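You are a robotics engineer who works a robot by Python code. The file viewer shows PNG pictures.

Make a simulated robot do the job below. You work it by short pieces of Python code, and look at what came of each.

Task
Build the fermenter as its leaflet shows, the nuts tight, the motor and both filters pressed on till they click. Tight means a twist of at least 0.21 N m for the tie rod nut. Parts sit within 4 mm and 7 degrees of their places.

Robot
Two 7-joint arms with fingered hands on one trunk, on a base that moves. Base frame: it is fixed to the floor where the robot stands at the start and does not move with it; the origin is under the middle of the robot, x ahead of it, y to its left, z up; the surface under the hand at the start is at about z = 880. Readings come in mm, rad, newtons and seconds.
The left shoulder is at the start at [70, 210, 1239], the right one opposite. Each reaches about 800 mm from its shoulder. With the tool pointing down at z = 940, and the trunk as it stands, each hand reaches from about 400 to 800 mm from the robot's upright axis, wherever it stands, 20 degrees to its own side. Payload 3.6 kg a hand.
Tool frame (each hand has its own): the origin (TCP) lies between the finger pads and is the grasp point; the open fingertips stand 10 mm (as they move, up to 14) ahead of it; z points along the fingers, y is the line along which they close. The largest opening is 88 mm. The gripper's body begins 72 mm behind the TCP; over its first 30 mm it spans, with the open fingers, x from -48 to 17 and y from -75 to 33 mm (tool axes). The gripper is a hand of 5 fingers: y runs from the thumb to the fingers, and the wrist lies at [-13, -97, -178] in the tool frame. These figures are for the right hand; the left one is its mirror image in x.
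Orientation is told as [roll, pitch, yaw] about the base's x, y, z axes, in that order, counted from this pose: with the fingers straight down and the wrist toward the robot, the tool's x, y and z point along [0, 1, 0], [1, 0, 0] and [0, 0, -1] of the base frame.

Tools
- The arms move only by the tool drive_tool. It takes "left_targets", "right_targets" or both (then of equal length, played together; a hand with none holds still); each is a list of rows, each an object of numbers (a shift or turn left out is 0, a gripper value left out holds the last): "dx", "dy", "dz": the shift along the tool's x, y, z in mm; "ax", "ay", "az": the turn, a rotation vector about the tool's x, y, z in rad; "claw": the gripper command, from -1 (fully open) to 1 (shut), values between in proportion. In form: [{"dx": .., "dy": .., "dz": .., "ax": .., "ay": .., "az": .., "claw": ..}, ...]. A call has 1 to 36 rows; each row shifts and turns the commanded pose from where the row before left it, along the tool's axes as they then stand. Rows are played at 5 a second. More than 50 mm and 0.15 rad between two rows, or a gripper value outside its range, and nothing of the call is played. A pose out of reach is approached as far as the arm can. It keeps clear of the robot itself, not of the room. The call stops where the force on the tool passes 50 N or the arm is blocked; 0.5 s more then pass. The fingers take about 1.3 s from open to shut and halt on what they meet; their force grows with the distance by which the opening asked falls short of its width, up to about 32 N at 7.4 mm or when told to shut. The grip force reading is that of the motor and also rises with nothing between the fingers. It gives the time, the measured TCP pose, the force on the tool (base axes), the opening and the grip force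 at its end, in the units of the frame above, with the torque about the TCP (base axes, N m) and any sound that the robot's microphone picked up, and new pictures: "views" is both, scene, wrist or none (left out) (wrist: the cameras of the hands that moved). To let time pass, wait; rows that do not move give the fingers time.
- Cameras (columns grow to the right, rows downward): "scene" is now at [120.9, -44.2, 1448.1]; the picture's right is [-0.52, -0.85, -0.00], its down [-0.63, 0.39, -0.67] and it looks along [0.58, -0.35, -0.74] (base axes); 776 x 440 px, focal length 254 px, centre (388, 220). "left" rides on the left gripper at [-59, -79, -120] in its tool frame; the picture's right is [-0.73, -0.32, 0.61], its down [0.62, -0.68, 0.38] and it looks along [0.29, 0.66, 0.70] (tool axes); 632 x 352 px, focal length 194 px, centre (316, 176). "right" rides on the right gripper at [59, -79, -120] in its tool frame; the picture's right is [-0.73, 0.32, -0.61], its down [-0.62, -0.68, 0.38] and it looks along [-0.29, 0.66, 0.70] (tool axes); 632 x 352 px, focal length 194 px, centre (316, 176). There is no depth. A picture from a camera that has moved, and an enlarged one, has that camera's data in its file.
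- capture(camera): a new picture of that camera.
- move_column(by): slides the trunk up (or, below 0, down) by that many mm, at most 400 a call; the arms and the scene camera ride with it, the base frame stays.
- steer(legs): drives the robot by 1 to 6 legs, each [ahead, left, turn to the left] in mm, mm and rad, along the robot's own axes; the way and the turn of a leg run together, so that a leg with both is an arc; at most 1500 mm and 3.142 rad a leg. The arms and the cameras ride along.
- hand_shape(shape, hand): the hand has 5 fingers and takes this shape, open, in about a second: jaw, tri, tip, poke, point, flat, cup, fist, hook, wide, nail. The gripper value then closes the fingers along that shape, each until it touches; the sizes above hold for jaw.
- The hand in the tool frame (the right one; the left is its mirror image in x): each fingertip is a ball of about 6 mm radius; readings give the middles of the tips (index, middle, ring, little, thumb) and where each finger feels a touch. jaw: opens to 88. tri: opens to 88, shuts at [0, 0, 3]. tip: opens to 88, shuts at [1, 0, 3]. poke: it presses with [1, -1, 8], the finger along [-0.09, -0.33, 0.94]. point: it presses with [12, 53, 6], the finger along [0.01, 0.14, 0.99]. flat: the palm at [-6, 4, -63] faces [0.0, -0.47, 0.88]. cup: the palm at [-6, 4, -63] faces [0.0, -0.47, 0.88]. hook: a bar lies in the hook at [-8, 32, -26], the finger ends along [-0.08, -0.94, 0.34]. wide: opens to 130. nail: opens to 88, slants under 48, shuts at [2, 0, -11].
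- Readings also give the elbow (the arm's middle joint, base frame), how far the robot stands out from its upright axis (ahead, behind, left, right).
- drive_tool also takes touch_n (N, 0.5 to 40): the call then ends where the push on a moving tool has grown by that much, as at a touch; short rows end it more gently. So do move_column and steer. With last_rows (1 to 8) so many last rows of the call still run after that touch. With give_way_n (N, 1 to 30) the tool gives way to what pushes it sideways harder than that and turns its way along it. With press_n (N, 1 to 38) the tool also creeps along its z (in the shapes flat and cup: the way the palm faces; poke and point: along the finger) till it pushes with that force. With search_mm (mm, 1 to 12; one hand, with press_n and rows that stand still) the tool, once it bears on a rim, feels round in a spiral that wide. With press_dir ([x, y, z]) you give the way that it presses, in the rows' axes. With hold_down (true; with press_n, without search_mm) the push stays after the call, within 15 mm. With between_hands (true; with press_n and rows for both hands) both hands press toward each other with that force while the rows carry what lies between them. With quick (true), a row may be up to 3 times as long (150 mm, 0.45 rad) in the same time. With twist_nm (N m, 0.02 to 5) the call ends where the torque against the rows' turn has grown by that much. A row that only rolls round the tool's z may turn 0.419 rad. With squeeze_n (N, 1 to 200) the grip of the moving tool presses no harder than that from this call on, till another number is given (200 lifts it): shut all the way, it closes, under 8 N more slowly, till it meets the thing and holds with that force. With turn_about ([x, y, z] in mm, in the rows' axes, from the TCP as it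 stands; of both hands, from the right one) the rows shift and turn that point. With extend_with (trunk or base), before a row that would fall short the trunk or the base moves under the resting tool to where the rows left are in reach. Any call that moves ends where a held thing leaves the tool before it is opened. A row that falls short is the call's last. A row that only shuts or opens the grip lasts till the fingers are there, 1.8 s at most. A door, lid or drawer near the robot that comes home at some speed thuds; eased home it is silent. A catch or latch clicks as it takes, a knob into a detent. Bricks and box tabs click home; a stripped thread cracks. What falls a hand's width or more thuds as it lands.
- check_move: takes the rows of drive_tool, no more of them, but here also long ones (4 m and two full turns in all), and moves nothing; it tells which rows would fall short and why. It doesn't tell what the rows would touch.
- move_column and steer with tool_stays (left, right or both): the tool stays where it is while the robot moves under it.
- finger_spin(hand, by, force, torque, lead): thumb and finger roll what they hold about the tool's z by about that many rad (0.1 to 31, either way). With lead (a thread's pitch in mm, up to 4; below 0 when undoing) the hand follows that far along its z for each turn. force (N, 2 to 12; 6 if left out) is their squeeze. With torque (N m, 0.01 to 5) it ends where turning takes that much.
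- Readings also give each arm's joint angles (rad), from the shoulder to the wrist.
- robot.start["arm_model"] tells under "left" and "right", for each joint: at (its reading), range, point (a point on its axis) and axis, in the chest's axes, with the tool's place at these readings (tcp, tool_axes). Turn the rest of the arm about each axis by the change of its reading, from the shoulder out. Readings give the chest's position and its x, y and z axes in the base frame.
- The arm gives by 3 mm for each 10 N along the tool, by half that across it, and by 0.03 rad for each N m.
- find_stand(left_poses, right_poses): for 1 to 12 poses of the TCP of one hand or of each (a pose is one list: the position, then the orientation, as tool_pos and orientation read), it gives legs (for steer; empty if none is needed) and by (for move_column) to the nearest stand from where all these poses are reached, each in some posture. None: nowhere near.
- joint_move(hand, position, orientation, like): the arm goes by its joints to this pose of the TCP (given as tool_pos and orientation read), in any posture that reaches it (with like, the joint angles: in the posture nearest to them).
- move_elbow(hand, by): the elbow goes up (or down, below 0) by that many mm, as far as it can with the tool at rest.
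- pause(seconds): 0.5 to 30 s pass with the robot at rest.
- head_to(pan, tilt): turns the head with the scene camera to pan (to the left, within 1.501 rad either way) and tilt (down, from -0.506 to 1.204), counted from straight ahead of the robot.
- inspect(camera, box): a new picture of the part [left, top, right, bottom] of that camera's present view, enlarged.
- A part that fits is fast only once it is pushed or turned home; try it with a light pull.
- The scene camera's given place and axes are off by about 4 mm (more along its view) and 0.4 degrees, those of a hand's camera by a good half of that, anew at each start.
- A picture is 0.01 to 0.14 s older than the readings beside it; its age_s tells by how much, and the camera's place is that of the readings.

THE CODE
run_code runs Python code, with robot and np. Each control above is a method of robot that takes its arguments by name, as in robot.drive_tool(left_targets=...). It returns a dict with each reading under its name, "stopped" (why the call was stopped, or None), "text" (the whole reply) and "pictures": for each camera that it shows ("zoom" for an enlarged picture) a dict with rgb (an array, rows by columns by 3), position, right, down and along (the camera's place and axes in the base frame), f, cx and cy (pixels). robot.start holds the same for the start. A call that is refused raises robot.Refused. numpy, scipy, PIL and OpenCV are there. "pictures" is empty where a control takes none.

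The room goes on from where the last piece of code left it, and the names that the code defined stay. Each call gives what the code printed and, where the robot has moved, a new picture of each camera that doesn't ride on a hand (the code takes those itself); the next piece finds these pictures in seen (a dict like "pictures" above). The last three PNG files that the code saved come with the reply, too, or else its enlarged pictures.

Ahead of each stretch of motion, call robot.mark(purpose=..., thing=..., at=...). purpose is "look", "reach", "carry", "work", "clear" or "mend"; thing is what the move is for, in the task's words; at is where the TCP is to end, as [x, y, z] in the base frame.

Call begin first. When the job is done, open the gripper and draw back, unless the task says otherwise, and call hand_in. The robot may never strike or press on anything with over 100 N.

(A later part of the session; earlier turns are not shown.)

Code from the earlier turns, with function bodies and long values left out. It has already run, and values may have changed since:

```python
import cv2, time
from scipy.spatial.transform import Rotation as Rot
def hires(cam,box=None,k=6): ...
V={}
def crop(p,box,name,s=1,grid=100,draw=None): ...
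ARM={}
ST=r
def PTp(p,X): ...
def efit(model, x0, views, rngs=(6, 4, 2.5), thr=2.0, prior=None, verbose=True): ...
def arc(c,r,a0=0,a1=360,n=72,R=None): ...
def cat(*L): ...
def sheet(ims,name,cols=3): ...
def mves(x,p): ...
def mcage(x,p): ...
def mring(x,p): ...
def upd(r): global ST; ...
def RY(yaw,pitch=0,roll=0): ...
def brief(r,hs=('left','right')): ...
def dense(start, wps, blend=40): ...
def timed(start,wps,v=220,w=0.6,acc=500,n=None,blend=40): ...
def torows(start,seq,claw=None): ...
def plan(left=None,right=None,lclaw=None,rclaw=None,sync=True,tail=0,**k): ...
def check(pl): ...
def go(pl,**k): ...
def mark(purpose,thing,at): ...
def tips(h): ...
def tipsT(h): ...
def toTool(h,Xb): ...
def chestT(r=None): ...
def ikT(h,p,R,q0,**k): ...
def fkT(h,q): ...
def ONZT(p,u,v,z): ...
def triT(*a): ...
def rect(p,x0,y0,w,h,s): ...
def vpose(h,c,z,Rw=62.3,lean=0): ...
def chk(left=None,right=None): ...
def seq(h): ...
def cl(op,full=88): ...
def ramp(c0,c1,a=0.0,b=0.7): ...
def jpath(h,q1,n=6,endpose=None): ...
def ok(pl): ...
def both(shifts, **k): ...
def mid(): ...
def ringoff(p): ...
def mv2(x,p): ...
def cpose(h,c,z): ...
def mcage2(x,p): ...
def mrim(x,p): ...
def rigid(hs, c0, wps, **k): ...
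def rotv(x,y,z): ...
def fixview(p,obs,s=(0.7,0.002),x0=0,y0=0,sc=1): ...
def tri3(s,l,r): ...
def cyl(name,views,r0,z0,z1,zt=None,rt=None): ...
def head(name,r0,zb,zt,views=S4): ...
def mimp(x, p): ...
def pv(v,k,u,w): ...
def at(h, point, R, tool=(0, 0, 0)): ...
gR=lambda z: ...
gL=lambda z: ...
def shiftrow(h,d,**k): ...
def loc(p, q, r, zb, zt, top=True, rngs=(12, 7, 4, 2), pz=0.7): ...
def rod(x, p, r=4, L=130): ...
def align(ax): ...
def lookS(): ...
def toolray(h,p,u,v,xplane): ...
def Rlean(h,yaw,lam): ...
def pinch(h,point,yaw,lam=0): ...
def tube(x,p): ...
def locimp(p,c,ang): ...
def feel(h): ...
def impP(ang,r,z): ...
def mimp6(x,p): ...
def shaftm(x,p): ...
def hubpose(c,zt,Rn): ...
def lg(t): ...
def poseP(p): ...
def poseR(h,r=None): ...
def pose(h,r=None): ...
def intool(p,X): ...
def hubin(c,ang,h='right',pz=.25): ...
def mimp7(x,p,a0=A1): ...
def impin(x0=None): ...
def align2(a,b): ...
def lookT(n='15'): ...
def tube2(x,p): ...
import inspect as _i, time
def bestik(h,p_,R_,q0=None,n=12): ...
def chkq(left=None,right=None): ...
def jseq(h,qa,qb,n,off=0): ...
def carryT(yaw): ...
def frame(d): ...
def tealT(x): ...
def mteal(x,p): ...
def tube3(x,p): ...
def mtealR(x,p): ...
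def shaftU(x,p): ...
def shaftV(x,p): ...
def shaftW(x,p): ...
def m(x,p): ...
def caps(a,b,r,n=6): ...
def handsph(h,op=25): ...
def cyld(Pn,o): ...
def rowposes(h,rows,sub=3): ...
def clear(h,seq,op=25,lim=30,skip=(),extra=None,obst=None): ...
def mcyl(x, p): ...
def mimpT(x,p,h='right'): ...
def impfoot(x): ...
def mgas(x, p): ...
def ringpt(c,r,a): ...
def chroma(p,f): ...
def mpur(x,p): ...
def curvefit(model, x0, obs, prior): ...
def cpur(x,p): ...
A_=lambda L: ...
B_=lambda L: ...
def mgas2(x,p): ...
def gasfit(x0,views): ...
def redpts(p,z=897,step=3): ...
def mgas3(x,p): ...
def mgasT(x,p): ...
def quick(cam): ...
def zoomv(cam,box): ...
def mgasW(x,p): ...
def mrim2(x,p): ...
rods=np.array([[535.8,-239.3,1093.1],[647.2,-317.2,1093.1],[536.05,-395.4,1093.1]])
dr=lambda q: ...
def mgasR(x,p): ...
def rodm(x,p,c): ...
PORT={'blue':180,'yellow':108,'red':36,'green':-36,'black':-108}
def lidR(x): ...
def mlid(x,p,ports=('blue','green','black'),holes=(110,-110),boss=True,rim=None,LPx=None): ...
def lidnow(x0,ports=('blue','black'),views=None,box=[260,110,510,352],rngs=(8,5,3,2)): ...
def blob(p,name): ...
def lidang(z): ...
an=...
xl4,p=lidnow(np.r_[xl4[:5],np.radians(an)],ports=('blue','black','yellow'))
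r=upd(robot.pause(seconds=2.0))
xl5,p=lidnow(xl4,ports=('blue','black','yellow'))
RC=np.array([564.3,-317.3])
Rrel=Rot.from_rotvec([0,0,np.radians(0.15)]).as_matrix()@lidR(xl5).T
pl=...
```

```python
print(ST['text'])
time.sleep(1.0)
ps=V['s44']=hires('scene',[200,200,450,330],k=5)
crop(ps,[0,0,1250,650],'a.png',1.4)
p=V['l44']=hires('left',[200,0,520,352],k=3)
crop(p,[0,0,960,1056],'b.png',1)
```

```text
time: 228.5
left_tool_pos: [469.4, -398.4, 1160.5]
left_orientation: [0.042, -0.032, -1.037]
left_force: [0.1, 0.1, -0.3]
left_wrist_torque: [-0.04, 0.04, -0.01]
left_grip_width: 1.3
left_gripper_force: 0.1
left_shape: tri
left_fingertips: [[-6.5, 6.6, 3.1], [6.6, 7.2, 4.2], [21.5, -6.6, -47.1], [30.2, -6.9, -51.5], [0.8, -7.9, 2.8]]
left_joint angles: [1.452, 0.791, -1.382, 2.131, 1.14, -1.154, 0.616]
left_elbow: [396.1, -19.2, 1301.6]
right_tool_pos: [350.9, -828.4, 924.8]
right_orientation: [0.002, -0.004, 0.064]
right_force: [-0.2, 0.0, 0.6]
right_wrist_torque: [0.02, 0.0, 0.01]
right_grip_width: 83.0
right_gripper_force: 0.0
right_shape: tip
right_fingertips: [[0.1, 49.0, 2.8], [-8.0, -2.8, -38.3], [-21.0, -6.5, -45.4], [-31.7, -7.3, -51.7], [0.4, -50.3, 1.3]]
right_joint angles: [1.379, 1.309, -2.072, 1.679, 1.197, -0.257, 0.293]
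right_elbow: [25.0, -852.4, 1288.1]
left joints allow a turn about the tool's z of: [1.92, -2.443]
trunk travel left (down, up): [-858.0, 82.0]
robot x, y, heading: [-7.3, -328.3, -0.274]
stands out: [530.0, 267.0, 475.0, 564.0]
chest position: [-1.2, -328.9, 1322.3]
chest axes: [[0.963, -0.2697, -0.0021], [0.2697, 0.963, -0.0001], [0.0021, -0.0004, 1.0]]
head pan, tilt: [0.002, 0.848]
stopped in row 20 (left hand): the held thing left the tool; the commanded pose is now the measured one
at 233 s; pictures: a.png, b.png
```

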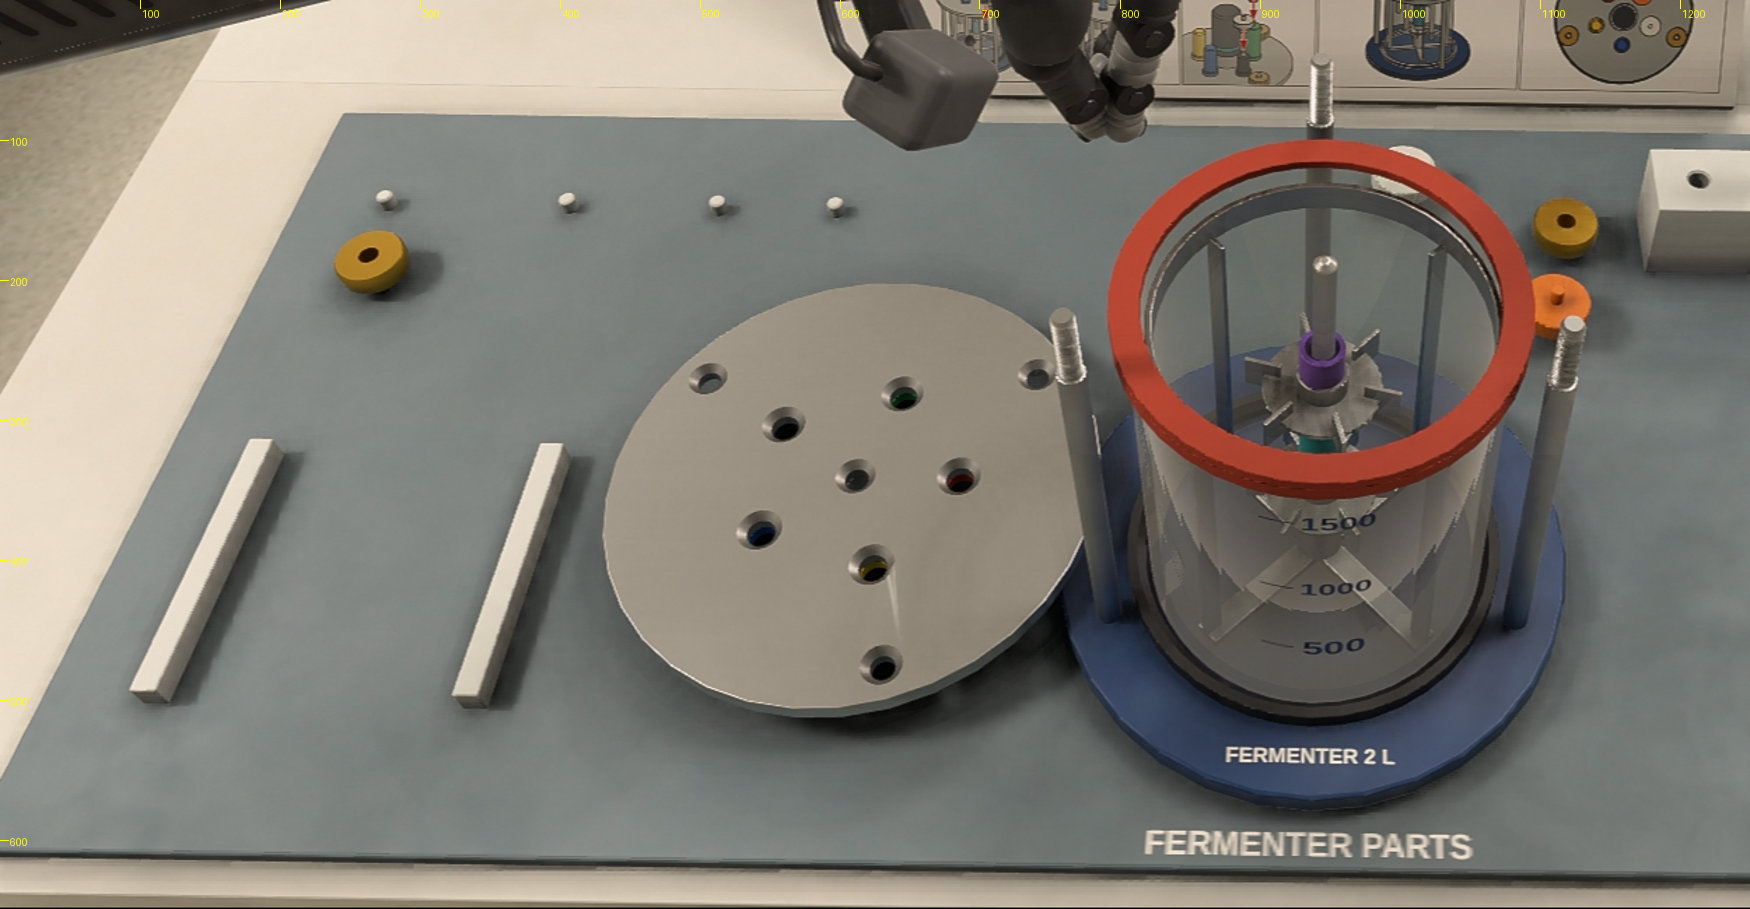

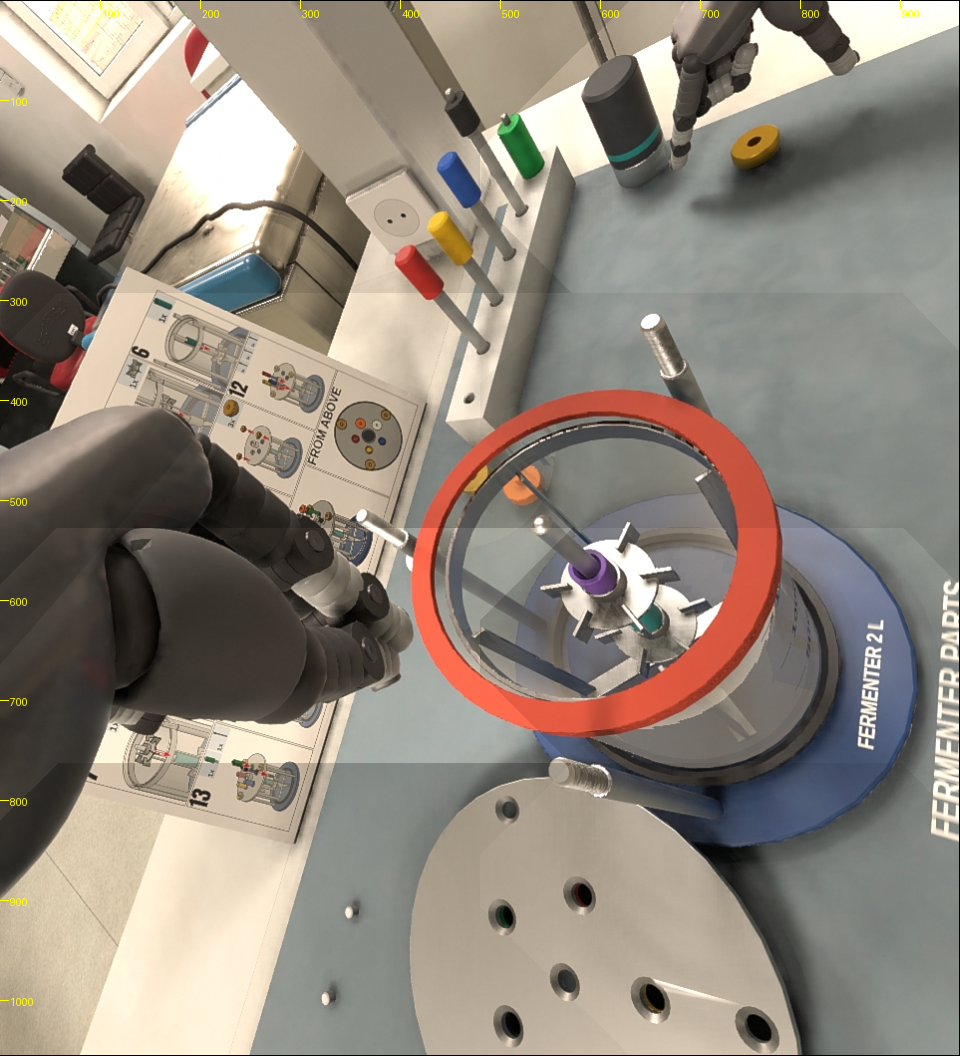

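```python
ps=V['s45']=hires('scene',[275,195,440,320]);p=V['l45']=hires('left',[225,190,455,352],k=4)
HOLES=[(0,0)]+[(41,a) for a in PORT.values()]+[(83,a) for a in (0,110,-110)]
def underR(x): return Rot.from_rotvec([x[3],x[4],0]).as_matrix()@Rot.from_rotvec([0,0,x[5]]).as_matrix()@np.diag([1,-1,-1.])
def munder(x,p):
    # x: centre of the underside face (now up), tilt, direction of the lid's own 0 degree
    Ri=underR(x);c=np.array(x[:3]);P3=lambda r,a:c+Ri@np.array([r*np.cos(np.radians(a)),r*np.sin(np.radians(a)),0])
    L=[arc(P3(r_,a),x[6] if r_!=41 else x[7],0,360,12,Ri) for r_,a in HOLES]
    L.append(arc(c,96.2,200,345,40,Ri))
    return cat(*L)
c0=ONZT(ps,(200+855/1.4/5-275)*6,(200+476/1.4/5-195)*6,916);print(c0)
xun=efit(munder,[*c0,0,0,np.radians(-50),7,7.5],[ps],rngs=(14,10,6,3,2),prior=[3,3,.01,.1,.1,.1,1,1],thr=1)
xun=efit(munder,xun,[ps,p],rngs=(10,6,3,2),prior=[3,3,3,.1,.1,.1,1,1],thr=1);print(np.degrees(xun[3:6]))
xg_=efit(lambda x,p:cat(arc(x[:3],70.1,n=60),arc(x[:3],59.7,n=60)),[564.8,-318.8,1065.5],[ps],rngs=(6,3,2),prior=[3,3,.01],thr=1)
dr=lambda q:[(PTp(q,munder(xun,q)[0]),(255,0,255)),(PTp(q,np.vstack([arc(a,3.6,n=12)[0] for a in rods])),(0,255,0))]
sheet([crop(ps,[0,0,990,750],None,1,draw=dr(ps)),crop(p,[0,0,920,648],None,1,draw=dr(p))],'a.png',2)
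```

```text
[ 584.97 -134.32  916.  ]
  n 145 inl 0.99 med 0.21 [ 584.8  -134.5   916.      0.     -0.     -0.93    7.74    8.53]
  n 236 inl 0.88 med 0.45 [ 586.84 -133.29  912.76   -0.     -0.02   -0.93    7.73    8.55]
[ -0.05  -0.92 -53.09]
  n 119 inl 0.98 med 0.28 [ 564.72 -318.47 1065.5 ]
at 235 s; pictures: a.png
```

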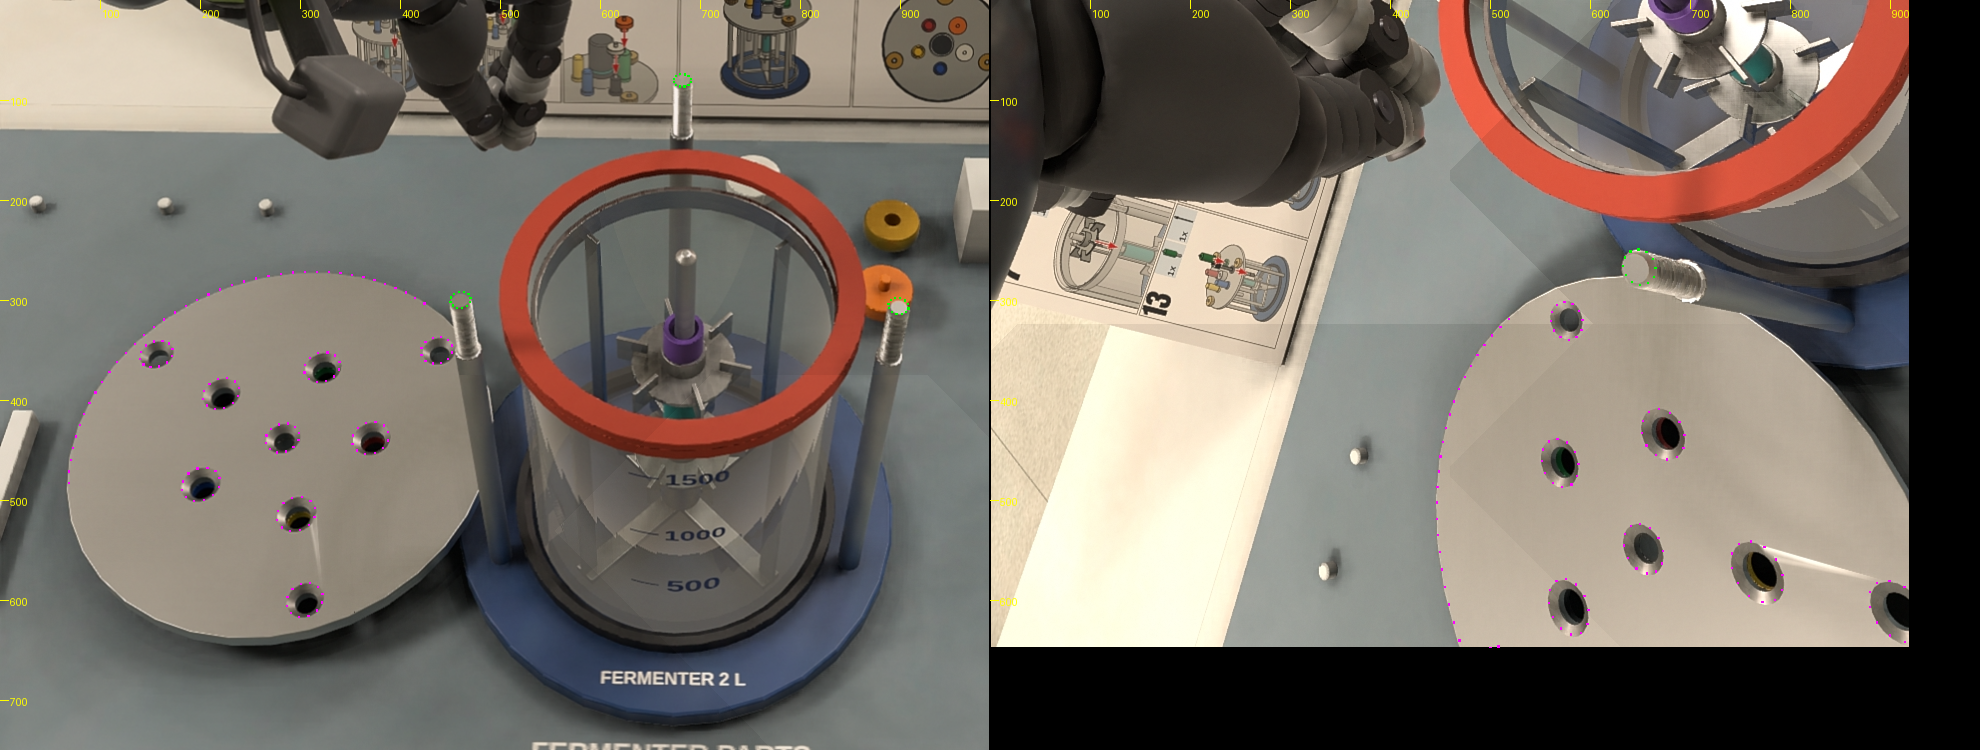

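```python
def Redge(gam,dl,flip=0):
    # hand pointing along azimuth gam, pitched down by dl; flip 0: thumb on top
    g,d=np.radians([gam,dl]);z=np.array([np.cos(d)*np.cos(g),np.cos(d)*np.sin(g),-np.sin(d)]);y=np.array([-np.sin(d)*np.cos(g),-np.sin(d)*np.sin(g),-np.cos(d)])
    if flip: y=-y
    return np.array([np.cross(y,z),y,z]).T
def allik(h,p_,R_,n=14,seed=0):
    rs=np.random.RandomState(seed);lo,hi=ARM[h]['rg'].T;out=[]
    for i in range(n):
        q0=np.r_[rs.uniform([0,.2,-2.2,.8],[2,1.4,0,2.2]),rs.uniform([-2.5,-1.1,-2.5],[2.5,1.1,2.5])]
        q,e,mg,pts=ikT(h,p_,R_,q0,it=50)
        if e<1 and not any(np.abs(q-o[1]).max()<.5 for o in out): out.append((mg,q,pts))
    return sorted(out,key=lambda t:-t[0])
LU=np.array([585.5,-133.8,911.])
def showik(tag,h,p_,R_,k=3):
    o=allik(h,p_,R_);print(tag,h,[(round(float(m_),2),q.round(1).tolist(),pts[3].round(0).tolist()) for m_,q,pts in o[:k]])
for b in (217,190,160,130,90,60,37):
    showik('T%d'%b,'left',np.r_[ringpt(LU,84,b),911],Redge(b+180,15))
for b in (200,220,240):
    showik('T%d'%b,'right',np.r_[ringpt(LU,84,b),911],Redge(b+180,15))
for h,b in (('left',90),('left',75),('right',270),('right',280)):
    for dl in (0,20): showik('final%d %d'%(b,dl),h,np.r_[ringpt(RC,84,b),1072],Redge(b+180,dl,1))
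```

```text
T217 left [(0.11, [-0.2, -0.3, -0.3, 1.8, 2.3, 1.3, 0.9], [128.0, -203.0, 1032.0]), (0.07, [-0.2, -0.3, -0.4, 1.8, -0.8, -1.3, -2.2], [132.0, -192.0, 1028.0]), (0.06, [1.5, 0.0, -2.5, 1.8, 0.9, -1.3, -0.3], [461.0, -109.0, 1281.0])]
T190 left [(0.07, [-0.1, 0.5, -0.7, 2.1, -0.2, -1.3, -2.1], [162.0, 29.0, 1044.0]), (0.05, [-0.3, 0.2, -0.5, 2.1, 2.8, 1.2, 0.7], [105.0, -46.0, 1024.0]), (0.0, [1.1, 0.7, -2.1, 2.1, 0.1, -1.4, -1.1], [376.0, 69.0, 1193.0])]
T160 left [(0.4, [1.0, 1.1, -2.0, 2.1, -0.1, -0.8, -1.6], [289.0, 156.0, 1224.0]), (0.4, [-0.1, 1.0, -0.7, 2.1, 0.2, -0.8, -2.4], [167.0, 135.0, 1127.0]), (0.4, [0.5, 1.1, -1.4, 2.1, 0.1, -0.8, -2.0], [237.0, 160.0, 1184.0])]
T130 left [(0.67, [0.5, 1.2, -1.2, 1.8, -1.9, 0.4, -0.4], [228.0, 175.0, 1212.0]), (0.55, [-0.1, 0.9, -0.3, 1.8, -2.0, 0.9, -0.7], [156.0, 123.0, 1113.0]), (0.47, [-0.1, 0.9, -0.4, 1.8, 1.2, -0.8, 2.5], [165.0, 138.0, 1130.0])]
T90 left [(0.41, [1.0, 0.9, -1.5, 1.1, 2.2, -1.0, 1.4], [327.0, 125.0, 1207.0]), (0.35, [0.9, 0.9, -1.4, 1.1, -1.0, 1.1, -1.7], [319.0, 124.0, 1193.0])]
T60 left []
T37 left []
T200 right [(0.15, [0.0, -0.2, -0.9, 1.5, 2.7, 1.2, 0.6], [181.0, -428.0, 1031.0]), (0.15, [1.0, -0.1, -2.0, 1.5, 0.3, -1.3, -1.4], [414.0, -467.0, 1160.0]), (0.08, [0.5, -0.0, -1.4, 1.5, -0.1, -1.3, -2.0], [314.0, -489.0, 1059.0])]
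T220 right [(0.45, [1.1, 0.1, -2.0, 1.7, 0.3, -1.0, -1.7], [429.0, -536.0, 1175.0]), (0.33, [0.6, 0.2, -1.4, 1.7, 0.2, -1.1, -2.3], [336.0, -557.0, 1073.0]), (0.06, [-0.1, -0.3, -0.6, 1.7, -0.2, -1.1, 2.9], [151.0, -424.0, 1031.0])]
T240 right [(0.58, [1.2, 0.3, -2.0, 1.6, 0.5, -0.6, -2.2], [432.0, -581.0, 1193.0]), (0.29, [0.7, 0.3, -1.4, 1.6, -2.6, 0.8, 0.3], [360.0, -598.0, 1102.0]), (0.27, [1.4, 0.1, -2.3, 1.6, 0.3, -0.5, -1.7], [457.0, -542.0, 1250.0])]
final90 0 left []
final90 20 left [(0.22, [0.8, 0.8, -1.3, 1.3, 0.1, 1.2, 1.0], [340.0, 87.0, 1165.0]), (0.14, [1.1, 0.8, -1.8, 1.3, -2.7, -1.3, -2.4], [370.0, 88.0, 1210.0]), (0.09, [0.4, 0.5, -0.5, 1.3, 2.5, -1.3, -1.7], [294.0, 30.0, 1081.0])]
final75 0 left []
final75 20 left []
final270 0 right []
final270 20 right [(0.2, [0.8, 0.8, -1.3, 1.3, 0.1, 1.2, 1.0], [340.0, -719.0, 1167.0]), (0.13, [1.1, 0.8, -1.8, 1.3, -2.7, -1.3, -2.4], [369.0, -719.0, 1211.0]), (0.08, [0.4, 0.5, -0.5, 1.3, 2.5, -1.3, -1.7], [294.0, -663.0, 1083.0])]
final280 0 right []
final280 20 right []
at 235 s; pictures: none, as the robot has not moved
```

```python
def mgn(h,p_,R_,seeds):
    b=None
    for q0 in seeds:
        q,e,mg,pts=ikT(h,p_,R_,np.array(q0,float),it=50)
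        if e<1 and (b is None or mg>b[0]): b=(mg,q,pts)
    return b
fmt=lambda b:'  --  ' if b is None else '%.2f/%+.2f'%(b[0],b[1][5])
S_on=[[.9,.9,-1.4,1.1,-1.0,1.1,-1.7],[1,1.1,-2,2.1,-.1,-.8,-1.6],[1.2,.3,-2,1.6,.5,-.6,-2.2],[.7,.3,-1.4,1.6,-2.6,.8,.3],[1.5,0,-2.5,1.8,.9,-1.3,-.3]]
S_fin=[[.8,.8,-1.3,1.3,.1,1.2,1.0],[1,1.1,-1.3,1.5,0,1.2,1.0]]
print('final, rows: trunk lower by; columns: pitch')
for dz in (0,80,140,200):
    o=[mgn('left',np.r_[ringpt(RC,83,90),1072+dz],Redge(270,dl,1),S_fin) for dl in (0,10,15,20,25)];print(dz,[fmt(b) for b in o],None if o[2] is None else (o[2][2][3]-[0,0,dz]).round(0))
print('pick')
for c in ((470,-145),(490,-140),(500,-135)):
  for dz in (0,-80):
    for dl in (15,22):
        print(c,dz,dl,'L',[fmt(mgn('left',np.r_[ringpt(c,83,b),913+dz],Redge(b+180,dl),S_on)) for b in (50,60,70,80)],'R',[fmt(mgn('right',np.r_[ringpt(c,83,b+180),913+dz],Redge(b,dl),S_on)) for b in (50,60,70)])
print('first grip')
for dz in (0,-80):
    for dl in (15,25): print(dz,dl,[fmt(mgn('left',np.r_[ringpt(LU,83,b),913+dz],Redge(b+180,dl),S_on)) for b in (225,217,205,190,175)])
```

```text
final, rows: trunk lower by; columns: pitch
0 ['  --  ', '0.07/+1.35', '0.14/+1.27', '0.22/+1.19', '0.29/+1.12'] [ 333.   73. 1142.]
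80 ['0.13/+1.28', '0.25/+1.16', '0.31/+1.11', '0.36/+1.05', '0.42/+1.00'] [ 330.  103. 1095.]
140 ['0.27/+1.14', '0.36/+1.05', '0.41/+1.01', '0.45/+0.96', '0.49/+0.93'] [ 332.  118. 1060.]
200 ['0.39/+1.03', '0.46/+0.96', '0.49/+0.92', '0.52/+0.89', '0.54/+0.87'] [ 335.  128. 1026.]
pick
(470, -145) 0 15 L ['0.17/+1.24', '0.29/+1.13', '0.42/+1.00', '0.57/+0.84'] R ['0.32/-1.09', '0.51/-0.91', '0.55/-0.69']
(470, -145) 0 22 L ['0.28/+1.14', '0.38/+1.04', '0.49/+0.92', '0.61/+0.80'] R ['0.32/-1.10', '0.44/-0.97', '0.52/-0.78']
(470, -145) -80 15 L ['0.12/+1.30', '0.27/+1.14', '0.43/+0.99', '0.60/+0.82'] R ['0.51/-0.91', '0.67/-0.73', '0.53/-0.53']
(470, -145) -80 22 L ['0.29/+1.12', '0.41/+1.00', '0.55/+0.86', '0.68/+0.72'] R ['0.44/-0.97', '0.59/-0.82', '0.51/-0.64']
(490, -140) 0 15 L ['0.11/+1.30', '0.23/+1.18', '0.37/+1.04', '0.52/+0.89'] R ['0.38/-1.04', '0.55/-0.86', '0.53/-0.63']
(490, -140) 0 22 L ['0.23/+1.18', '0.33/+1.08', '0.45/+0.96', '0.59/+0.83'] R ['0.37/-1.05', '0.49/-0.93', '0.52/-0.72']
(490, -140) -80 15 L ['  --  ', '0.19/+1.23', '0.36/+1.05', '0.54/+0.88'] R ['0.54/-0.87', '0.66/-0.69', '0.51/-0.48']
(490, -140) -80 22 L ['0.21/+1.20', '0.35/+1.06', '0.49/+0.92', '0.64/+0.76'] R ['0.49/-0.93', '0.62/-0.78', '0.49/-0.59']
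(500, -135) 0 15 L ['0.07/+1.35', '0.20/+1.21', '0.34/+1.07', '0.50/+0.92'] R ['0.40/-1.01', '0.58/-0.84', '0.53/-0.61']
(500, -135) 0 22 L ['0.20/+1.21', '0.31/+1.11', '0.43/+0.99', '0.56/+0.85'] R ['0.39/-1.02', '0.51/-0.90', '0.51/-0.70']
(500, -135) -80 15 L ['  --  ', '0.12/+1.30', '0.32/+1.10', '0.50/+0.91'] R ['0.57/-0.85', '0.65/-0.67', '0.50/-0.46']
(500, -135) -80 22 L ['0.15/+1.26', '0.31/+1.10', '0.46/+0.96', '0.62/+0.79'] R ['0.51/-0.90', '0.62/-0.76', '0.48/-0.56']
first grip
0 15 ['0.09/-1.32', '0.07/-1.35', '0.05/-1.35', '0.01/-1.40', '0.28/-1.13']
0 25 ['0.19/-1.23', '0.18/-1.23', '0.16/-1.26', '0.15/-1.26', '0.31/-1.10']
-80 15 ['0.07/-1.34', '0.06/-1.35', '0.03/+1.38', '0.18/-1.23', '0.45/-0.97']
-80 25 ['0.17/-1.25', '0.16/-1.25', '0.16/-1.26', '0.24/-1.18', '0.44/-0.98']
at 235 s; pictures: none, as the robot has not moved
```

```python
PCT={'left':np.array([0.5,0,3.]),'right':np.array([-0.5,0,3.])}
def edge(h,c,b,dl,r=80,flip=0): return at(h,np.r_[ringpt(c,r,b),c[2]],Redge(b+180,dl,flip),PCT[h])
def track(h,seq,q0=None,center=0.3):
    q=np.array(ST[h+'_joint angles']) if q0 is None else q0;out=[]
    for w in seq:
        q,e,mg,pts=ikT(h,w[0],w[1],q,it=40,center=center);out.append((q,e,mg,pts))
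    return out
LU=np.array([585.5,-133.8,911.8]);LE=np.array([482,-140,911.8])
def swing(t):
    c=LU+(LE-LU)*np.clip(t*1.15,0,1);return edge('left',c,212+(65-212)*t,25-5*t)
pre=edge('left',LU+[0,0,14],212,25,118)
b=mgn('left',*pre,[[1.5,0,-2.5,1.8,.9,-1.3,-.3]]);print(b[0],b[1])
q0=np.array(ST['left_joint angles']);s_=jseq('left',q0,b[1],8)
print([(x[0].round(0).tolist()) for x in s_])
sw=[swing(t) for t in np.linspace(0,1,12)]
for q,e,mg,pts in track('left',sw,b[1]): print(q.round(2),round(e,1),round(mg,2),pts[3].round(0))
r=chkq(left=[x[:2] for x in s_]+sw);print(r['text'].split('\n')[0])
```

```text
0.11464929955516245 [ 1.58  0.11 -2.45  2.02  0.86 -1.24 -0.37]
[[544.0, -264.0, 1120.0], [528.0, -271.0, 1079.0], [512.0, -270.0, 1042.0], [498.0, -264.0, 1009.0], [487.0, -253.0, 981.0], [480.0, -237.0, 957.0], [479.0, -218.0, 939.0], [483.0, -197.0, 927.0]]
[ 1.5   0.25 -2.39  1.92  0.8  -1.24 -0.54] 0.0 0.18 [ 456.  -45. 1280.]
[ 1.42  0.44 -2.36  2.08  0.53 -1.29 -0.74] 0.0 0.13 [ 435.   10. 1260.]
[ 1.19  0.75 -2.15  2.18  0.28 -1.29 -1.16] 0.0 0.13 [ 373.   89. 1218.]
[ 0.93  1.   -1.88  2.24  0.15 -1.12 -1.59] 0.0 0.28 [ 300.  140. 1201.]
[ 0.79  1.17 -1.74  2.24  0.18 -0.87 -1.93] 0.0 0.28 [ 255.  168. 1215.]
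[ 0.8   1.28 -1.72  2.18  0.33 -0.62 -2.28] 0.0 0.33 [ 235.  182. 1238.]
[ 1.04  1.32 -1.94  2.09  0.66 -0.4  -2.77] 0.0 0.24 [ 236.  187. 1261.]
[ 1.88  1.15 -2.57  2.06  0.98 -0.06 -3.  ] 260.5 0.0 [ 294.  171. 1341.]
[ 1.48  1.21 -2.37  1.83 -1.09  0.37 -1.26] 0.0 0.2 [ 278.  177. 1289.]
[ 1.05  1.22 -1.78  1.69 -1.15  0.71 -1.47] 0.0 0.7 [ 266.  175. 1251.]
[ 1.    1.11 -1.63  1.52 -1.13  0.94 -1.7 ] 0.0 0.47 [ 289.  160. 1232.]
[ 1.1   0.96 -1.71  1.32 -1.07  1.11 -1.93] 0.0 0.31 [ 330.  133. 1227.]
left hand would fall short: row 16, 17, 18, 19, 20 (row 16: joint 3, 7 at its end (1 is at the shoulder); short by 3.0 mm and 0.052 rad; another posture of the arm reaches the last pose; with extend_with the robot looks for a place from which the rows are in reach)
at 237 s; pictures: scene
```

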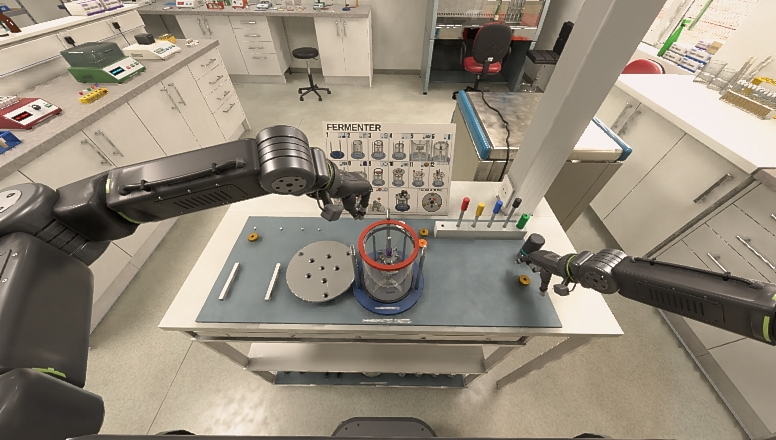

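```python
def swing2(t,dmid,lead,dz=0,LE=LE,bend=65):
    b=212+(bend-212)*t;c=LU+(LE-LU)*np.clip(t*lead,0,1)+[0,0,dz]
    dl=np.interp(b,[65,100,140,180,212],[20,dmid,dmid,22,25]);return edge('left',c,b,dl)
res=[]
for dz in (0,-80):
  for dmid in (14,8,0):
    for lead in (1.15,2.0):
        sw=[swing2(t,dmid,lead,dz) for t in np.linspace(0,1,22)]
        r=chkq(left=[(x[0]+[0,0,dz*i/7],x[1]) for i,x in enumerate(s_)]+sw);print(dz,dmid,lead,r['text'].split('\n')[0][:170])
```

```text
0 14 1.15 every row is in reach
0 14 2.0 every row is in reach
0 8 1.15 every row is in reach
0 8 2.0 left hand would fall short: row 24, 25, 26, 27, 28, 29, 30 (row 24: joint 3, 5 at its end (1 is at the shoulder); short by 9.0 mm and 0.105 rad; another posture of the ar
0 0 1.15 left hand would fall short: row 26, 27, 28, 29, 30 (row 26: joint 3, 5 at its end (1 is at the shoulder); short by 5.0 mm and 0.14 rad; another posture of the arm reaches
0 0 2.0 left hand would fall short: row 26, 27, 28, 29, 30 (row 26: joint 3, 5 at its end (1 is at the shoulder); short by 12.0 mm and 0.157 rad; another posture of the arm reach
-80 14 1.15 every row is in reach
-80 14 2.0 every row is in reach
-80 8 1.15 left hand would fall short: row 27, 28, 29, 30 (row 27: joint 3, 5 at its end (1 is at the shoulder); short by 5.0 mm and 0.14 rad; another posture of the arm reaches the
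-80 8 2.0 left hand would fall short: row 27, 28, 29, 30 (row 27: joint 3, 5 at its end (1 is at the shoulder); short by 10.0 mm and 0.14 rad; another posture of the arm reaches th
-80 0 1.15 left hand would fall short: row 27, 28, 29, 30 (row 27: joint 3, 5 at its end (1 is at the shoulder); short by 2.0 mm and 0.052 rad; another posture of the arm reaches th
-80 0 2.0 left hand would fall short: row 27, 28, 29, 30 (row 27: joint 3, 5 at its end (1 is at the shoulder); short by 3.0 mm and 0.052 rad; another posture of the arm reaches th
at 240 s; pictures: scene
```

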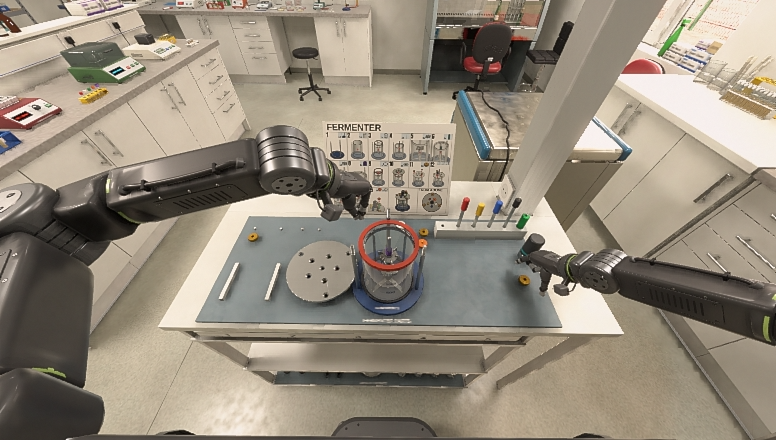

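```python
def two(c,ax,phi,eps,r=80):
    # both hands on the lid: centre c, left hand at bearing ax, rolled by phi (0: thumbs on top), hands pitched by eps toward the finger side
    out={}
    a=np.array([np.cos(np.radians(ax)),np.sin(np.radians(ax)),0]);Rr=Rot.from_rotvec(-a*np.radians(phi)).as_matrix()
    for h,b in (('left',ax),('right',ax+180)):
        p_,R_=edge(h,np.zeros(3),b,eps,r);out[h]=(np.array(c)+Rr@p_,Rr@R_)
    return out
print(two([0,0,0],90,90,0)['left'][1].round(2))
def seq2(keys): 
    L=[two(*k) for k in keys];return [x['left'] for x in L],[x['right'] for x in L]
keys=[(LE+[0,0,60],65,0,20),(LE+[0,0,150],68,0,18),(LE+[5,-10,235],72,0,15),([500,-220,1190],80,15,15),([510,-290,1210],88,45,15),([520,-317,1215],90,80,12),([525,-317,1215],90,115,5),([535,-317,1215],90,150,-7),([550,-317,1215],90,180,-15),([564.3,-317.3,1150],90,180,-15)]
L2,R2=seq2(keys)
sw=[swing2(t,14,1.3) for t in np.linspace(0,1,16)]
left=[x[:2] for x in s_[1::2]]+sw+[sw[-1]]*2
qr=np.array(ST['right_joint angles'])
gR=edge('right',LE,245,20);preR=edge('right',LE+[0,0,14],245,20,118)
for seed in ([1.2,.3,-2,1.6,.5,-.6,-2.2],[.7,.3,-1.4,1.6,-2.6,.8,.3]):
    b=mgn('right',*preR,[seed]);print(round(b[0],2),b[1].round(2))
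    js=jseq('right',qr,b[1],20);print([x[0].round(0).tolist() for x in js[1::3]])
    right=[(x[0]+np.array([-60,0,120])*np.sin(np.pi*(i+1)/20),x[1]) for i,x in enumerate(js)]+[preR,gR]
    r=chkq(right=right+R2);print(r['text'].split('\n')[0][:250])
    r=chkq(left=left+L2,right=right+R2);print(r['text'][:500])
    for q,e,mg,pts in track('right',[gR]+R2,b[1]): print('  ',q.round(2),round(e,1),round(mg,2),pts[3].round(0))
```

```text
[[-0.  1. -0.]
 [ 0. -0. -1.]
 [-1. -0. -0.]]
0.44 [ 1.1   0.46 -2.    2.07  0.39 -0.86 -2.22]
[[558.0, -661.0, 910.0], [552.0, -605.0, 893.0], [546.0, -543.0, 883.0], [535.0, -473.0, 882.0], [514.0, -397.0, 888.0], [479.0, -321.0, 903.0], [431.0, -250.0, 927.0]]
right hand would fall short: row 28 (row 28: joint 4 at its end (1 is at the shoulder); short by 29.0 mm and 0.611 rad; another posture of the arm reaches the last pose; with extend_with the robot looks for a place from which the rows are in reach)
right hand would fall short: row 27, 28 (row 27: joint 4 at its end (1 is at the shoulder); short by 10.0 mm and 0.07 rad; another posture of the arm reaches the last pose; with extend_with the robot looks for a place from which the rows are in reach)
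left fingertips at the last pose, as now bent (base frame): [[469.0, -385.0, 1150.0], [482.0, -387.0, 1150.0], [510.0, -341.0, 1157.0], [521.0, -339.0, 1157.0], [476.0, -384.0, 1145.0]]
right fingertips at the last pose, as now bent (base frame): [
   [ 1.08  0.34 -1.98  1.92  0.44 -0.83 -2.24] 0.0 0.58 [ 417. -601. 1173.]
   [ 1.24  0.35 -1.97  2.08  0.55 -0.91 -2.18] 0.0 0.44 [ 437. -603. 1217.]
   [ 1.52  0.39 -1.95  2.24  0.77 -0.88 -2.17] 0.0 0.28 [ 453. -613. 1298.]
   [ 1.77  0.49 -1.89  2.31  1.07 -0.75 -2.34] 0.0 0.2 [ 439. -643. 1370.]
   [ 1.97  0.77 -1.98  2.41  1.17 -0.7  -2.76] 0.0 0.1 [ 385. -717. 1404.]
   [ 2.1   1.07 -2.25  2.51  0.58 -0.58 -2.93] 11.1 0.0 [ 313. -782. 1392.]
   [ 1.57  1.28 -2.    2.48 -0.53 -0.53 -2.73] 0.0 0.03 [ 274. -810. 1311.]
   [ 1.06  1.21 -1.62  2.21 -1.7  -0.62 -2.24] 0.0 0.3 [ 279. -800. 1255.]
   [ 1.14  1.08 -1.63  1.89 -2.39 -0.88 -2.05] 0.0 0.47 [ 315. -780. 1251.]
   [ 1.31  0.99 -1.71  1.7  -2.64 -1.07 -2.25] 0.0 0.22 [ 344. -764. 1269.]
   [ 1.19  0.88 -1.73  1.5  -2.67 -1.19 -2.31] 0.0 0.19 [ 360. -741. 1238.]
0.16 [ 0.7   0.54 -1.57  2.07 -2.7   1.02  0.49]
[[585.0, -642.0, 929.0], [580.0, -531.0, 936.0], [526.0, -426.0, 938.0], [453.0, -357.0, 928.0], [402.0, -319.0, 910.0], [397.0, -287.0, 900.0], [431.0, -250.0, 927.0]]
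right hand would fall short: row 28 (row 28: joint 4 at its end (1 is at the shoulder); short by 29.0 mm and 0.611 rad; another posture of the arm reaches the last pose; with extend_with the robot looks for a place from which the rows are in reach)
right hand would fall short: row 27, 28 (row 27: joint 4 at its end (1 is at the shoulder); short by 17.0 mm and 0.122 rad; another posture of the arm reaches the last pose; with extend_with the robot looks for a place from which the rows are in reach)
left fingertips at the last pose, as now bent (base frame): [[469.0, -385.0, 1150.0], [482.0, -387.0, 1150.0], [510.0, -341.0, 1157.0], [521.0, -339.0, 1157.0], [476.0, -384.0, 1145.0]]
right fingertips at the last pose, as now bent (base frame): 
   [ 0.76  0.41 -1.63  1.92 -2.68  0.98  0.54] 0.0 0.18 [ 360. -620. 1110.]
   [ 1.    0.42 -1.73  2.08 -2.58  1.04  0.71] 0.0 0.28 [ 403. -621. 1162.]
   [ 1.34  0.44 -1.78  2.24 -2.36  1.    0.81] 0.0 0.28 [ 440. -626. 1251.]
   [ 1.59  0.53 -1.72  2.31 -2.06  0.9   0.7 ] 0.0 0.2 [ 439. -653. 1324.]
   [ 1.7   0.82 -1.7   2.41 -1.96  0.89  0.27] 0.0 0.1 [ 388. -728. 1348.]
   [ 1.46  1.17 -1.55  2.51 -2.34  0.78 -0.16] 11.0 0.0 [ 306. -795. 1307.]
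   [ 0.12  0.97 -0.38  2.48 -2.63  0.52 -0.97] 0.0 0.04 [ 209. -772. 1146.]
   [ 0.24  1.03 -0.65  2.21 -2.24 -0.24 -1.87] 0.0 0.3 [ 224. -778. 1160.]
   [ 0.96  1.07 -1.4   1.89 -2.51 -0.83 -1.96] 0.0 0.35 [ 304. -779. 1229.]
   [ 1.27  0.99 -1.66  1.7  -2.67 -1.06 -2.23] 0.0 0.2 [ 343. -764. 1265.]
   [ 1.19  0.88 -1.72  1.5  -2.67 -1.19 -2.31] 0.0 0.19 [ 360. -741. 1238.]
at 243 s; pictures: scene
```

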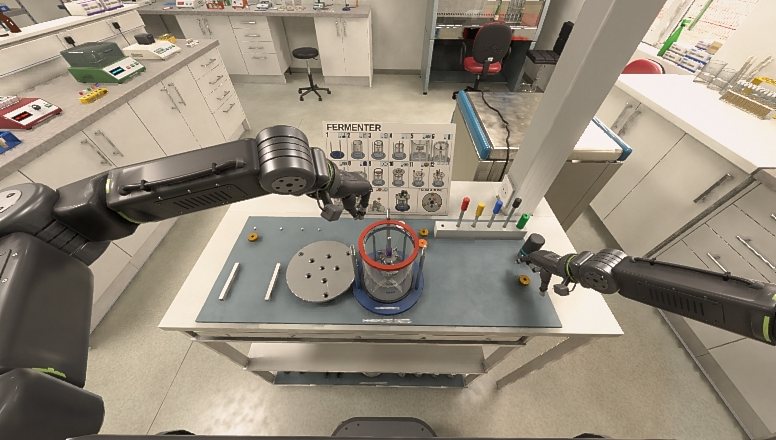

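```python
def keysF(W,dz=0,U=-317):
    K=[(LE+[0,0,60],65,0,20),(LE+[10,0,150],68,0,18),(LE+[35,-5,235],73,0,15),([(520+W)/2,-200,1185],80,0,15),([W,(U-200)/2,1200],87,15,15),([W,U,1210],90,40,15),([W,U,1213],90,65,13),([W,U,1213],90,90,10),([W,U,1213],90,115,3),([W,U,1213],90,140,-5),([(W+564)/2,-317,1205],90,165,-12),([564.3,-317.3,1180],90,180,-15),([564.3,-317.3,1150],90,180,-15)]
    return [(np.array(k[0])+[0,0,dz],)+k[1:] for k in K]
bR=mgn('right',*preR,[[1.2,.3,-2,1.6,.5,-.6,-2.2]]);js=jseq('right',qr,bR[1],20)
right=[(x[0]+np.array([-60,0,120])*np.sin(np.pi*(i+1)/20),x[1]) for i,x in enumerate(js)]+[preR,gR]
qL=np.array([1.1,.96,-1.71,1.32,-1.07,1.11,-1.93])
for W in (560,590,620):
    L2,R2=seq2(keysF(W))
    r=chkq(left=left+L2,right=right+R2);print(W,r['text'].split('\n')[0][:250])
    print('  R',[round(float(t[2]),2) if t[1]<1 else 'X' for t in track('right',[gR]+R2,bR[1])])
    print('  L',[round(float(t[2]),2) if t[1]<1 else 'X' for t in track('left',L2,qL)])
L2,R2=seq2(keysF(600))
for h,S_,q_ in (('right',[gR]+R2,bR[1]),('left',L2,qL)):
    for q,e,mg,pts in track(h,S_,q_): print('  ',q.round(2),round(e,1),round(mg,2),pts[3].round(0))
```

```text
560 every row is in reach
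  R [0.58, 0.44, 0.31, 0.32, 'X', 'X', 'X', 0.15, 0.23, 0.44, 0.55, 0.32, 0.21, 0.19]
  L [0.26, 0.17, 0.08, 0.18, 0.49, 0.24, 0.16, 0.24, 0.45, 0.47, 0.31, 0.21, 0.2]
590 every row is in reach
  R [0.58, 0.44, 0.31, 0.32, 'X', 'X', 'X', 0.27, 0.34, 0.55, 0.54, 0.32, 0.21, 0.19]
  L [0.26, 0.17, 0.08, 0.17, 0.48, 0.36, 0.27, 0.35, 0.56, 0.49, 0.32, 0.22, 0.2]
620 every row is in reach
  R [0.58, 0.44, 0.31, 0.32, 'X', 'X', 'X', 0.34, 0.45, 0.67, 0.53, 0.32, 0.21, 0.19]
  L [0.26, 0.17, 0.08, 0.16, 0.46, 0.48, 0.39, 0.46, 0.68, 0.5, 0.32, 0.22, 0.2]
   [ 1.08  0.34 -1.98  1.92  0.44 -0.83 -2.24] 0.0 0.58 [ 417. -601. 1173.]
   [ 1.24  0.35 -1.97  2.08  0.55 -0.91 -2.18] 0.0 0.44 [ 437. -603. 1217.]
   [ 1.53  0.39 -1.94  2.21  0.8  -0.85 -2.21] 0.0 0.31 [ 452. -614. 1300.]
   [ 1.78  0.48 -1.9   2.19  1.2  -0.69 -2.51] 0.0 0.32 [ 439. -641. 1372.]
   [ 1.53  0.71 -1.51  2.04  1.6  -0.95 -3.  ] 71.4 0.0 [ 411. -700. 1314.]
   [ 1.44  0.86 -1.39  1.97  1.59 -0.97 -3.  ] 215.9 0.0 [ 382. -736. 1299.]
   [ 2.38  0.78 -2.57  2.13  0.85 -0.06 -3.  ] 56.2 0.0 [ 336. -727. 1473.]
   [ 1.95  1.06 -2.25  2.21 -0.15 -0.34 -2.63] 0.0 0.3 [ 326. -779. 1370.]
   [ 1.38  1.13 -1.78  2.14 -0.97 -0.41 -2.4 ] 0.0 0.38 [ 314. -788. 1288.]
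   [ 1.12  1.06 -1.56  1.92 -1.92 -0.56 -1.91] 0.0 0.59 [ 319. -776. 1247.]
   [ 1.21  0.96 -1.65  1.69 -2.32 -0.86 -1.86] 0.0 0.54 [ 346. -758. 1250.]
   [ 1.27  0.92 -1.71  1.59 -2.54 -1.06 -2.06] 0.0 0.32 [ 358. -750. 1257.]
   [ 1.25  0.92 -1.73  1.57 -2.65 -1.15 -2.28] 0.0 0.21 [ 357. -749. 1254.]
   [ 1.19  0.88 -1.73  1.5  -2.67 -1.19 -2.31] 0.0 0.19 [ 360. -741. 1238.]
   [ 1.28  1.05 -1.8   1.48 -1.05  1.15 -1.83] 0.0 0.26 [ 321.  150. 1265.]
   [ 1.55  1.15 -1.89  1.61 -0.95  1.25 -1.71] 0.0 0.17 [ 305.  166. 1309.]
   [ 1.8   1.16 -1.99  1.61 -0.81  1.33 -1.6 ] 0.0 0.08 [ 300.  168. 1344.]
   [ 1.85  1.06 -1.94  1.64 -0.79  1.24 -1.36] 0.0 0.17 [ 325.  151. 1360.]
   [ 1.73  1.05 -1.75  1.81 -1.06  0.94 -1.12] 0.0 0.47 [ 331.  149. 1345.]
   [ 1.6   1.06 -1.64  2.11 -1.82  0.62 -0.65] 0.0 0.4 [ 331.  150. 1324.]
   [ 1.05  1.09 -1.19  2.2  -2.46  0.5  -0.6 ] 0.0 0.31 [ 304.  156. 1248.]
   [ 0.39  0.83 -0.56  2.13 -2.37  0.31 -1.39] 0.0 0.38 [ 261.  112. 1129.]
   [ 0.84  1.   -1.2   1.92 -2.15 -0.4  -1.77] 0.0 0.6 [ 302.  140. 1204.]
   [ 1.16  0.93 -1.58  1.68 -2.37 -0.82 -1.83] 0.0 0.49 [ 343.  127. 1239.]
   [ 1.27  0.9  -1.71  1.58 -2.54 -1.05 -2.06] 0.0 0.32 [ 358.  119. 1255.]
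   [ 1.27  0.89 -1.74  1.56 -2.65 -1.14 -2.28] 0.0 0.22 [ 359.  118. 1252.]
   [ 1.21  0.85 -1.74  1.49 -2.66 -1.18 -2.31] 0.0 0.2 [ 362.  109. 1237.]
at 246 s; pictures: scene
```

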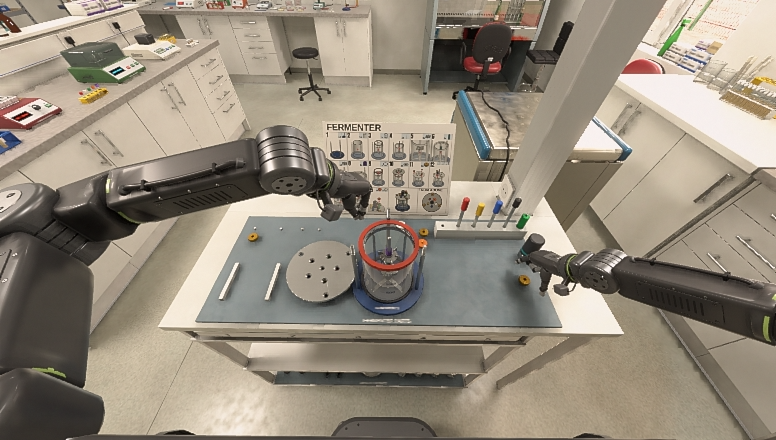

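```python
from scipy.interpolate import PchipInterpolator
def two(c,ax,phi,eL,eR,r=80):
    out={};a=np.array([np.cos(np.radians(ax)),np.sin(np.radians(ax)),0]);Rr=Rot.from_rotvec(-a*np.radians(phi)).as_matrix()
    for h,b,e in (('left',ax,eL),('right',ax+180,eR)):
        p_,R_=edge(h,np.zeros(3),b,e,r);out[h]=(np.array(c)+Rr@p_,Rr@R_)
    return out
def densekeys(K,n):
    K=np.array(K,float);f=PchipInterpolator(np.arange(len(K)),K);return f(np.linspace(0,len(K)-1,n))
def evalK(K,dz,qs,n=40,show=False):
    D=densekeys(K,n);P2=[two(k[:3]+[0,0,dz],*k[3:]) for k in D];o={}
    for h in ('left','right'):
        tr=track(h,[x[h] for x in P2],qs[h],center=0.1);Qs=np.array([t[0] for t in tr])
        print('  ',h,'err %.0f'%max(t[1] for t in tr),'margin %.2f at %d'%(min(t[2] for t in tr),np.argmin([t[2] for t in tr])),'step %.2f at %d'%(np.abs(np.diff(Qs,axis=0)).max(),np.abs(np.diff(Qs,axis=0)).max(1).argmax()),'min|j6| %.2f'%np.abs(Qs[:,5]).min(),Qs[-1].round(2))
        if show: print(Qs[::3].round(2))
        o[h]=tr
    return P2,o
K1=[[482,-140,992,65,0,20,12],[484,-140,1070,66,0,20,0],[495,-150,1140,72,0,20,-8],[545,-215,1175,82,5,15,-12],[590,-285,1200,89,25,0,-12],[600,-317,1212,90,60,-10,-12],[600,-317,1214,90,100,-12,-12],[595,-317,1212,90,140,-14,-14],[575,-317,1205,90,172,-15,-15],[564.3,-317.3,1190,90,180,-15,-15]]
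qs={'left':qL,'right':bR[1]}
for dz in (0,-80): print(dz);P2,o=evalK(K1,dz,qs,show=dz==-80)
```

```text
0
   left err 904 margin 0.00 at 28 step 0.49 at 36 min|j6| 0.44 [ 0.82 -0.05  0.65  0.2  -1.02  1.41 -3.  ]
   right err 942 margin 0.00 at 28 step 0.41 at 35 min|j6| 0.03 [ 0.86 -0.    0.7   0.07 -1.01  1.41 -3.  ]
-80
   left err 1003 margin 0.00 at 26 step 0.84 at 32 min|j6| 0.48 [ 0.69 -0.14  0.86  0.03 -0.8   1.41 -3.  ]
[[ 1.11  0.96 -1.73  1.32 -1.06  1.1  -1.93]
 [ 1.25  1.05 -1.78  1.47 -1.05  1.15 -1.83]
 [ 1.41  1.13 -1.83  1.59 -1.03  1.19 -1.72]
 [ 1.53  1.19 -1.85  1.7  -1.02  1.19 -1.57]
 [ 1.51  1.15 -1.78  1.76 -1.01  1.07 -1.4 ]
 [ 1.38  1.11 -1.63  1.8  -1.03  0.84 -1.35]
 [ 1.14  1.06 -1.42  1.82 -1.    0.58 -1.61]
 [ 0.79  0.95 -1.07  1.79 -0.94  0.48 -2.16]
 [ 0.41  0.71 -0.55  1.73 -1.07  0.65 -2.67]
 [ 0.28  0.1   0.09  1.61 -1.46  1.24 -3.  ]
 [ 0.4  -0.06  0.29  1.4  -1.41  1.41 -3.  ]
 [ 0.79  0.03  0.48  0.24 -1.15  1.41 -3.  ]
 [ 0.76 -0.03  0.7   0.03 -0.96  1.41 -3.  ]
 [ 0.69 -0.14  0.86  0.03 -0.8   1.41 -3.  ]]
   right err 1008 margin 0.00 at 26 step 0.82 at 32 min|j6| 0.02 [ 0.69 -0.13  0.92  0.03 -0.81  1.41 -3.  ]
[[ 0.99  0.41 -1.94  1.92  0.22 -0.73 -2.19]
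 [ 0.98  0.5  -1.88  2.05  0.1  -0.7  -2.15]
 [ 1.04  0.57 -1.85  2.15  0.07 -0.63 -2.12]
 [ 1.2   0.65 -1.89  2.17  0.11 -0.43 -2.11]
 [ 1.43  0.77 -2.03  2.05  0.04 -0.02 -2.03]
 [ 1.45  0.88 -1.95  1.87 -0.31  0.31 -1.85]
 [ 1.2   0.97 -1.58  1.77 -0.59  0.47 -1.97]
 [ 0.83  0.97 -1.12  1.75 -0.73  0.5  -2.34]
 [ 0.41  0.74 -0.55  1.72 -1.01  0.65 -2.72]
 [ 0.27  0.1   0.12  1.62 -1.46  1.25 -3.  ]
 [ 0.39 -0.04  0.31  1.41 -1.4   1.41 -3.  ]
 [ 0.77  0.04  0.51  0.24 -1.13  1.41 -3.  ]
 [ 0.75 -0.03  0.75  0.03 -0.96  1.41 -3.  ]
 [ 0.69 -0.13  0.92  0.03 -0.81  1.41 -3.  ]]
at 246 s; pictures: none, as the robot has not moved
```

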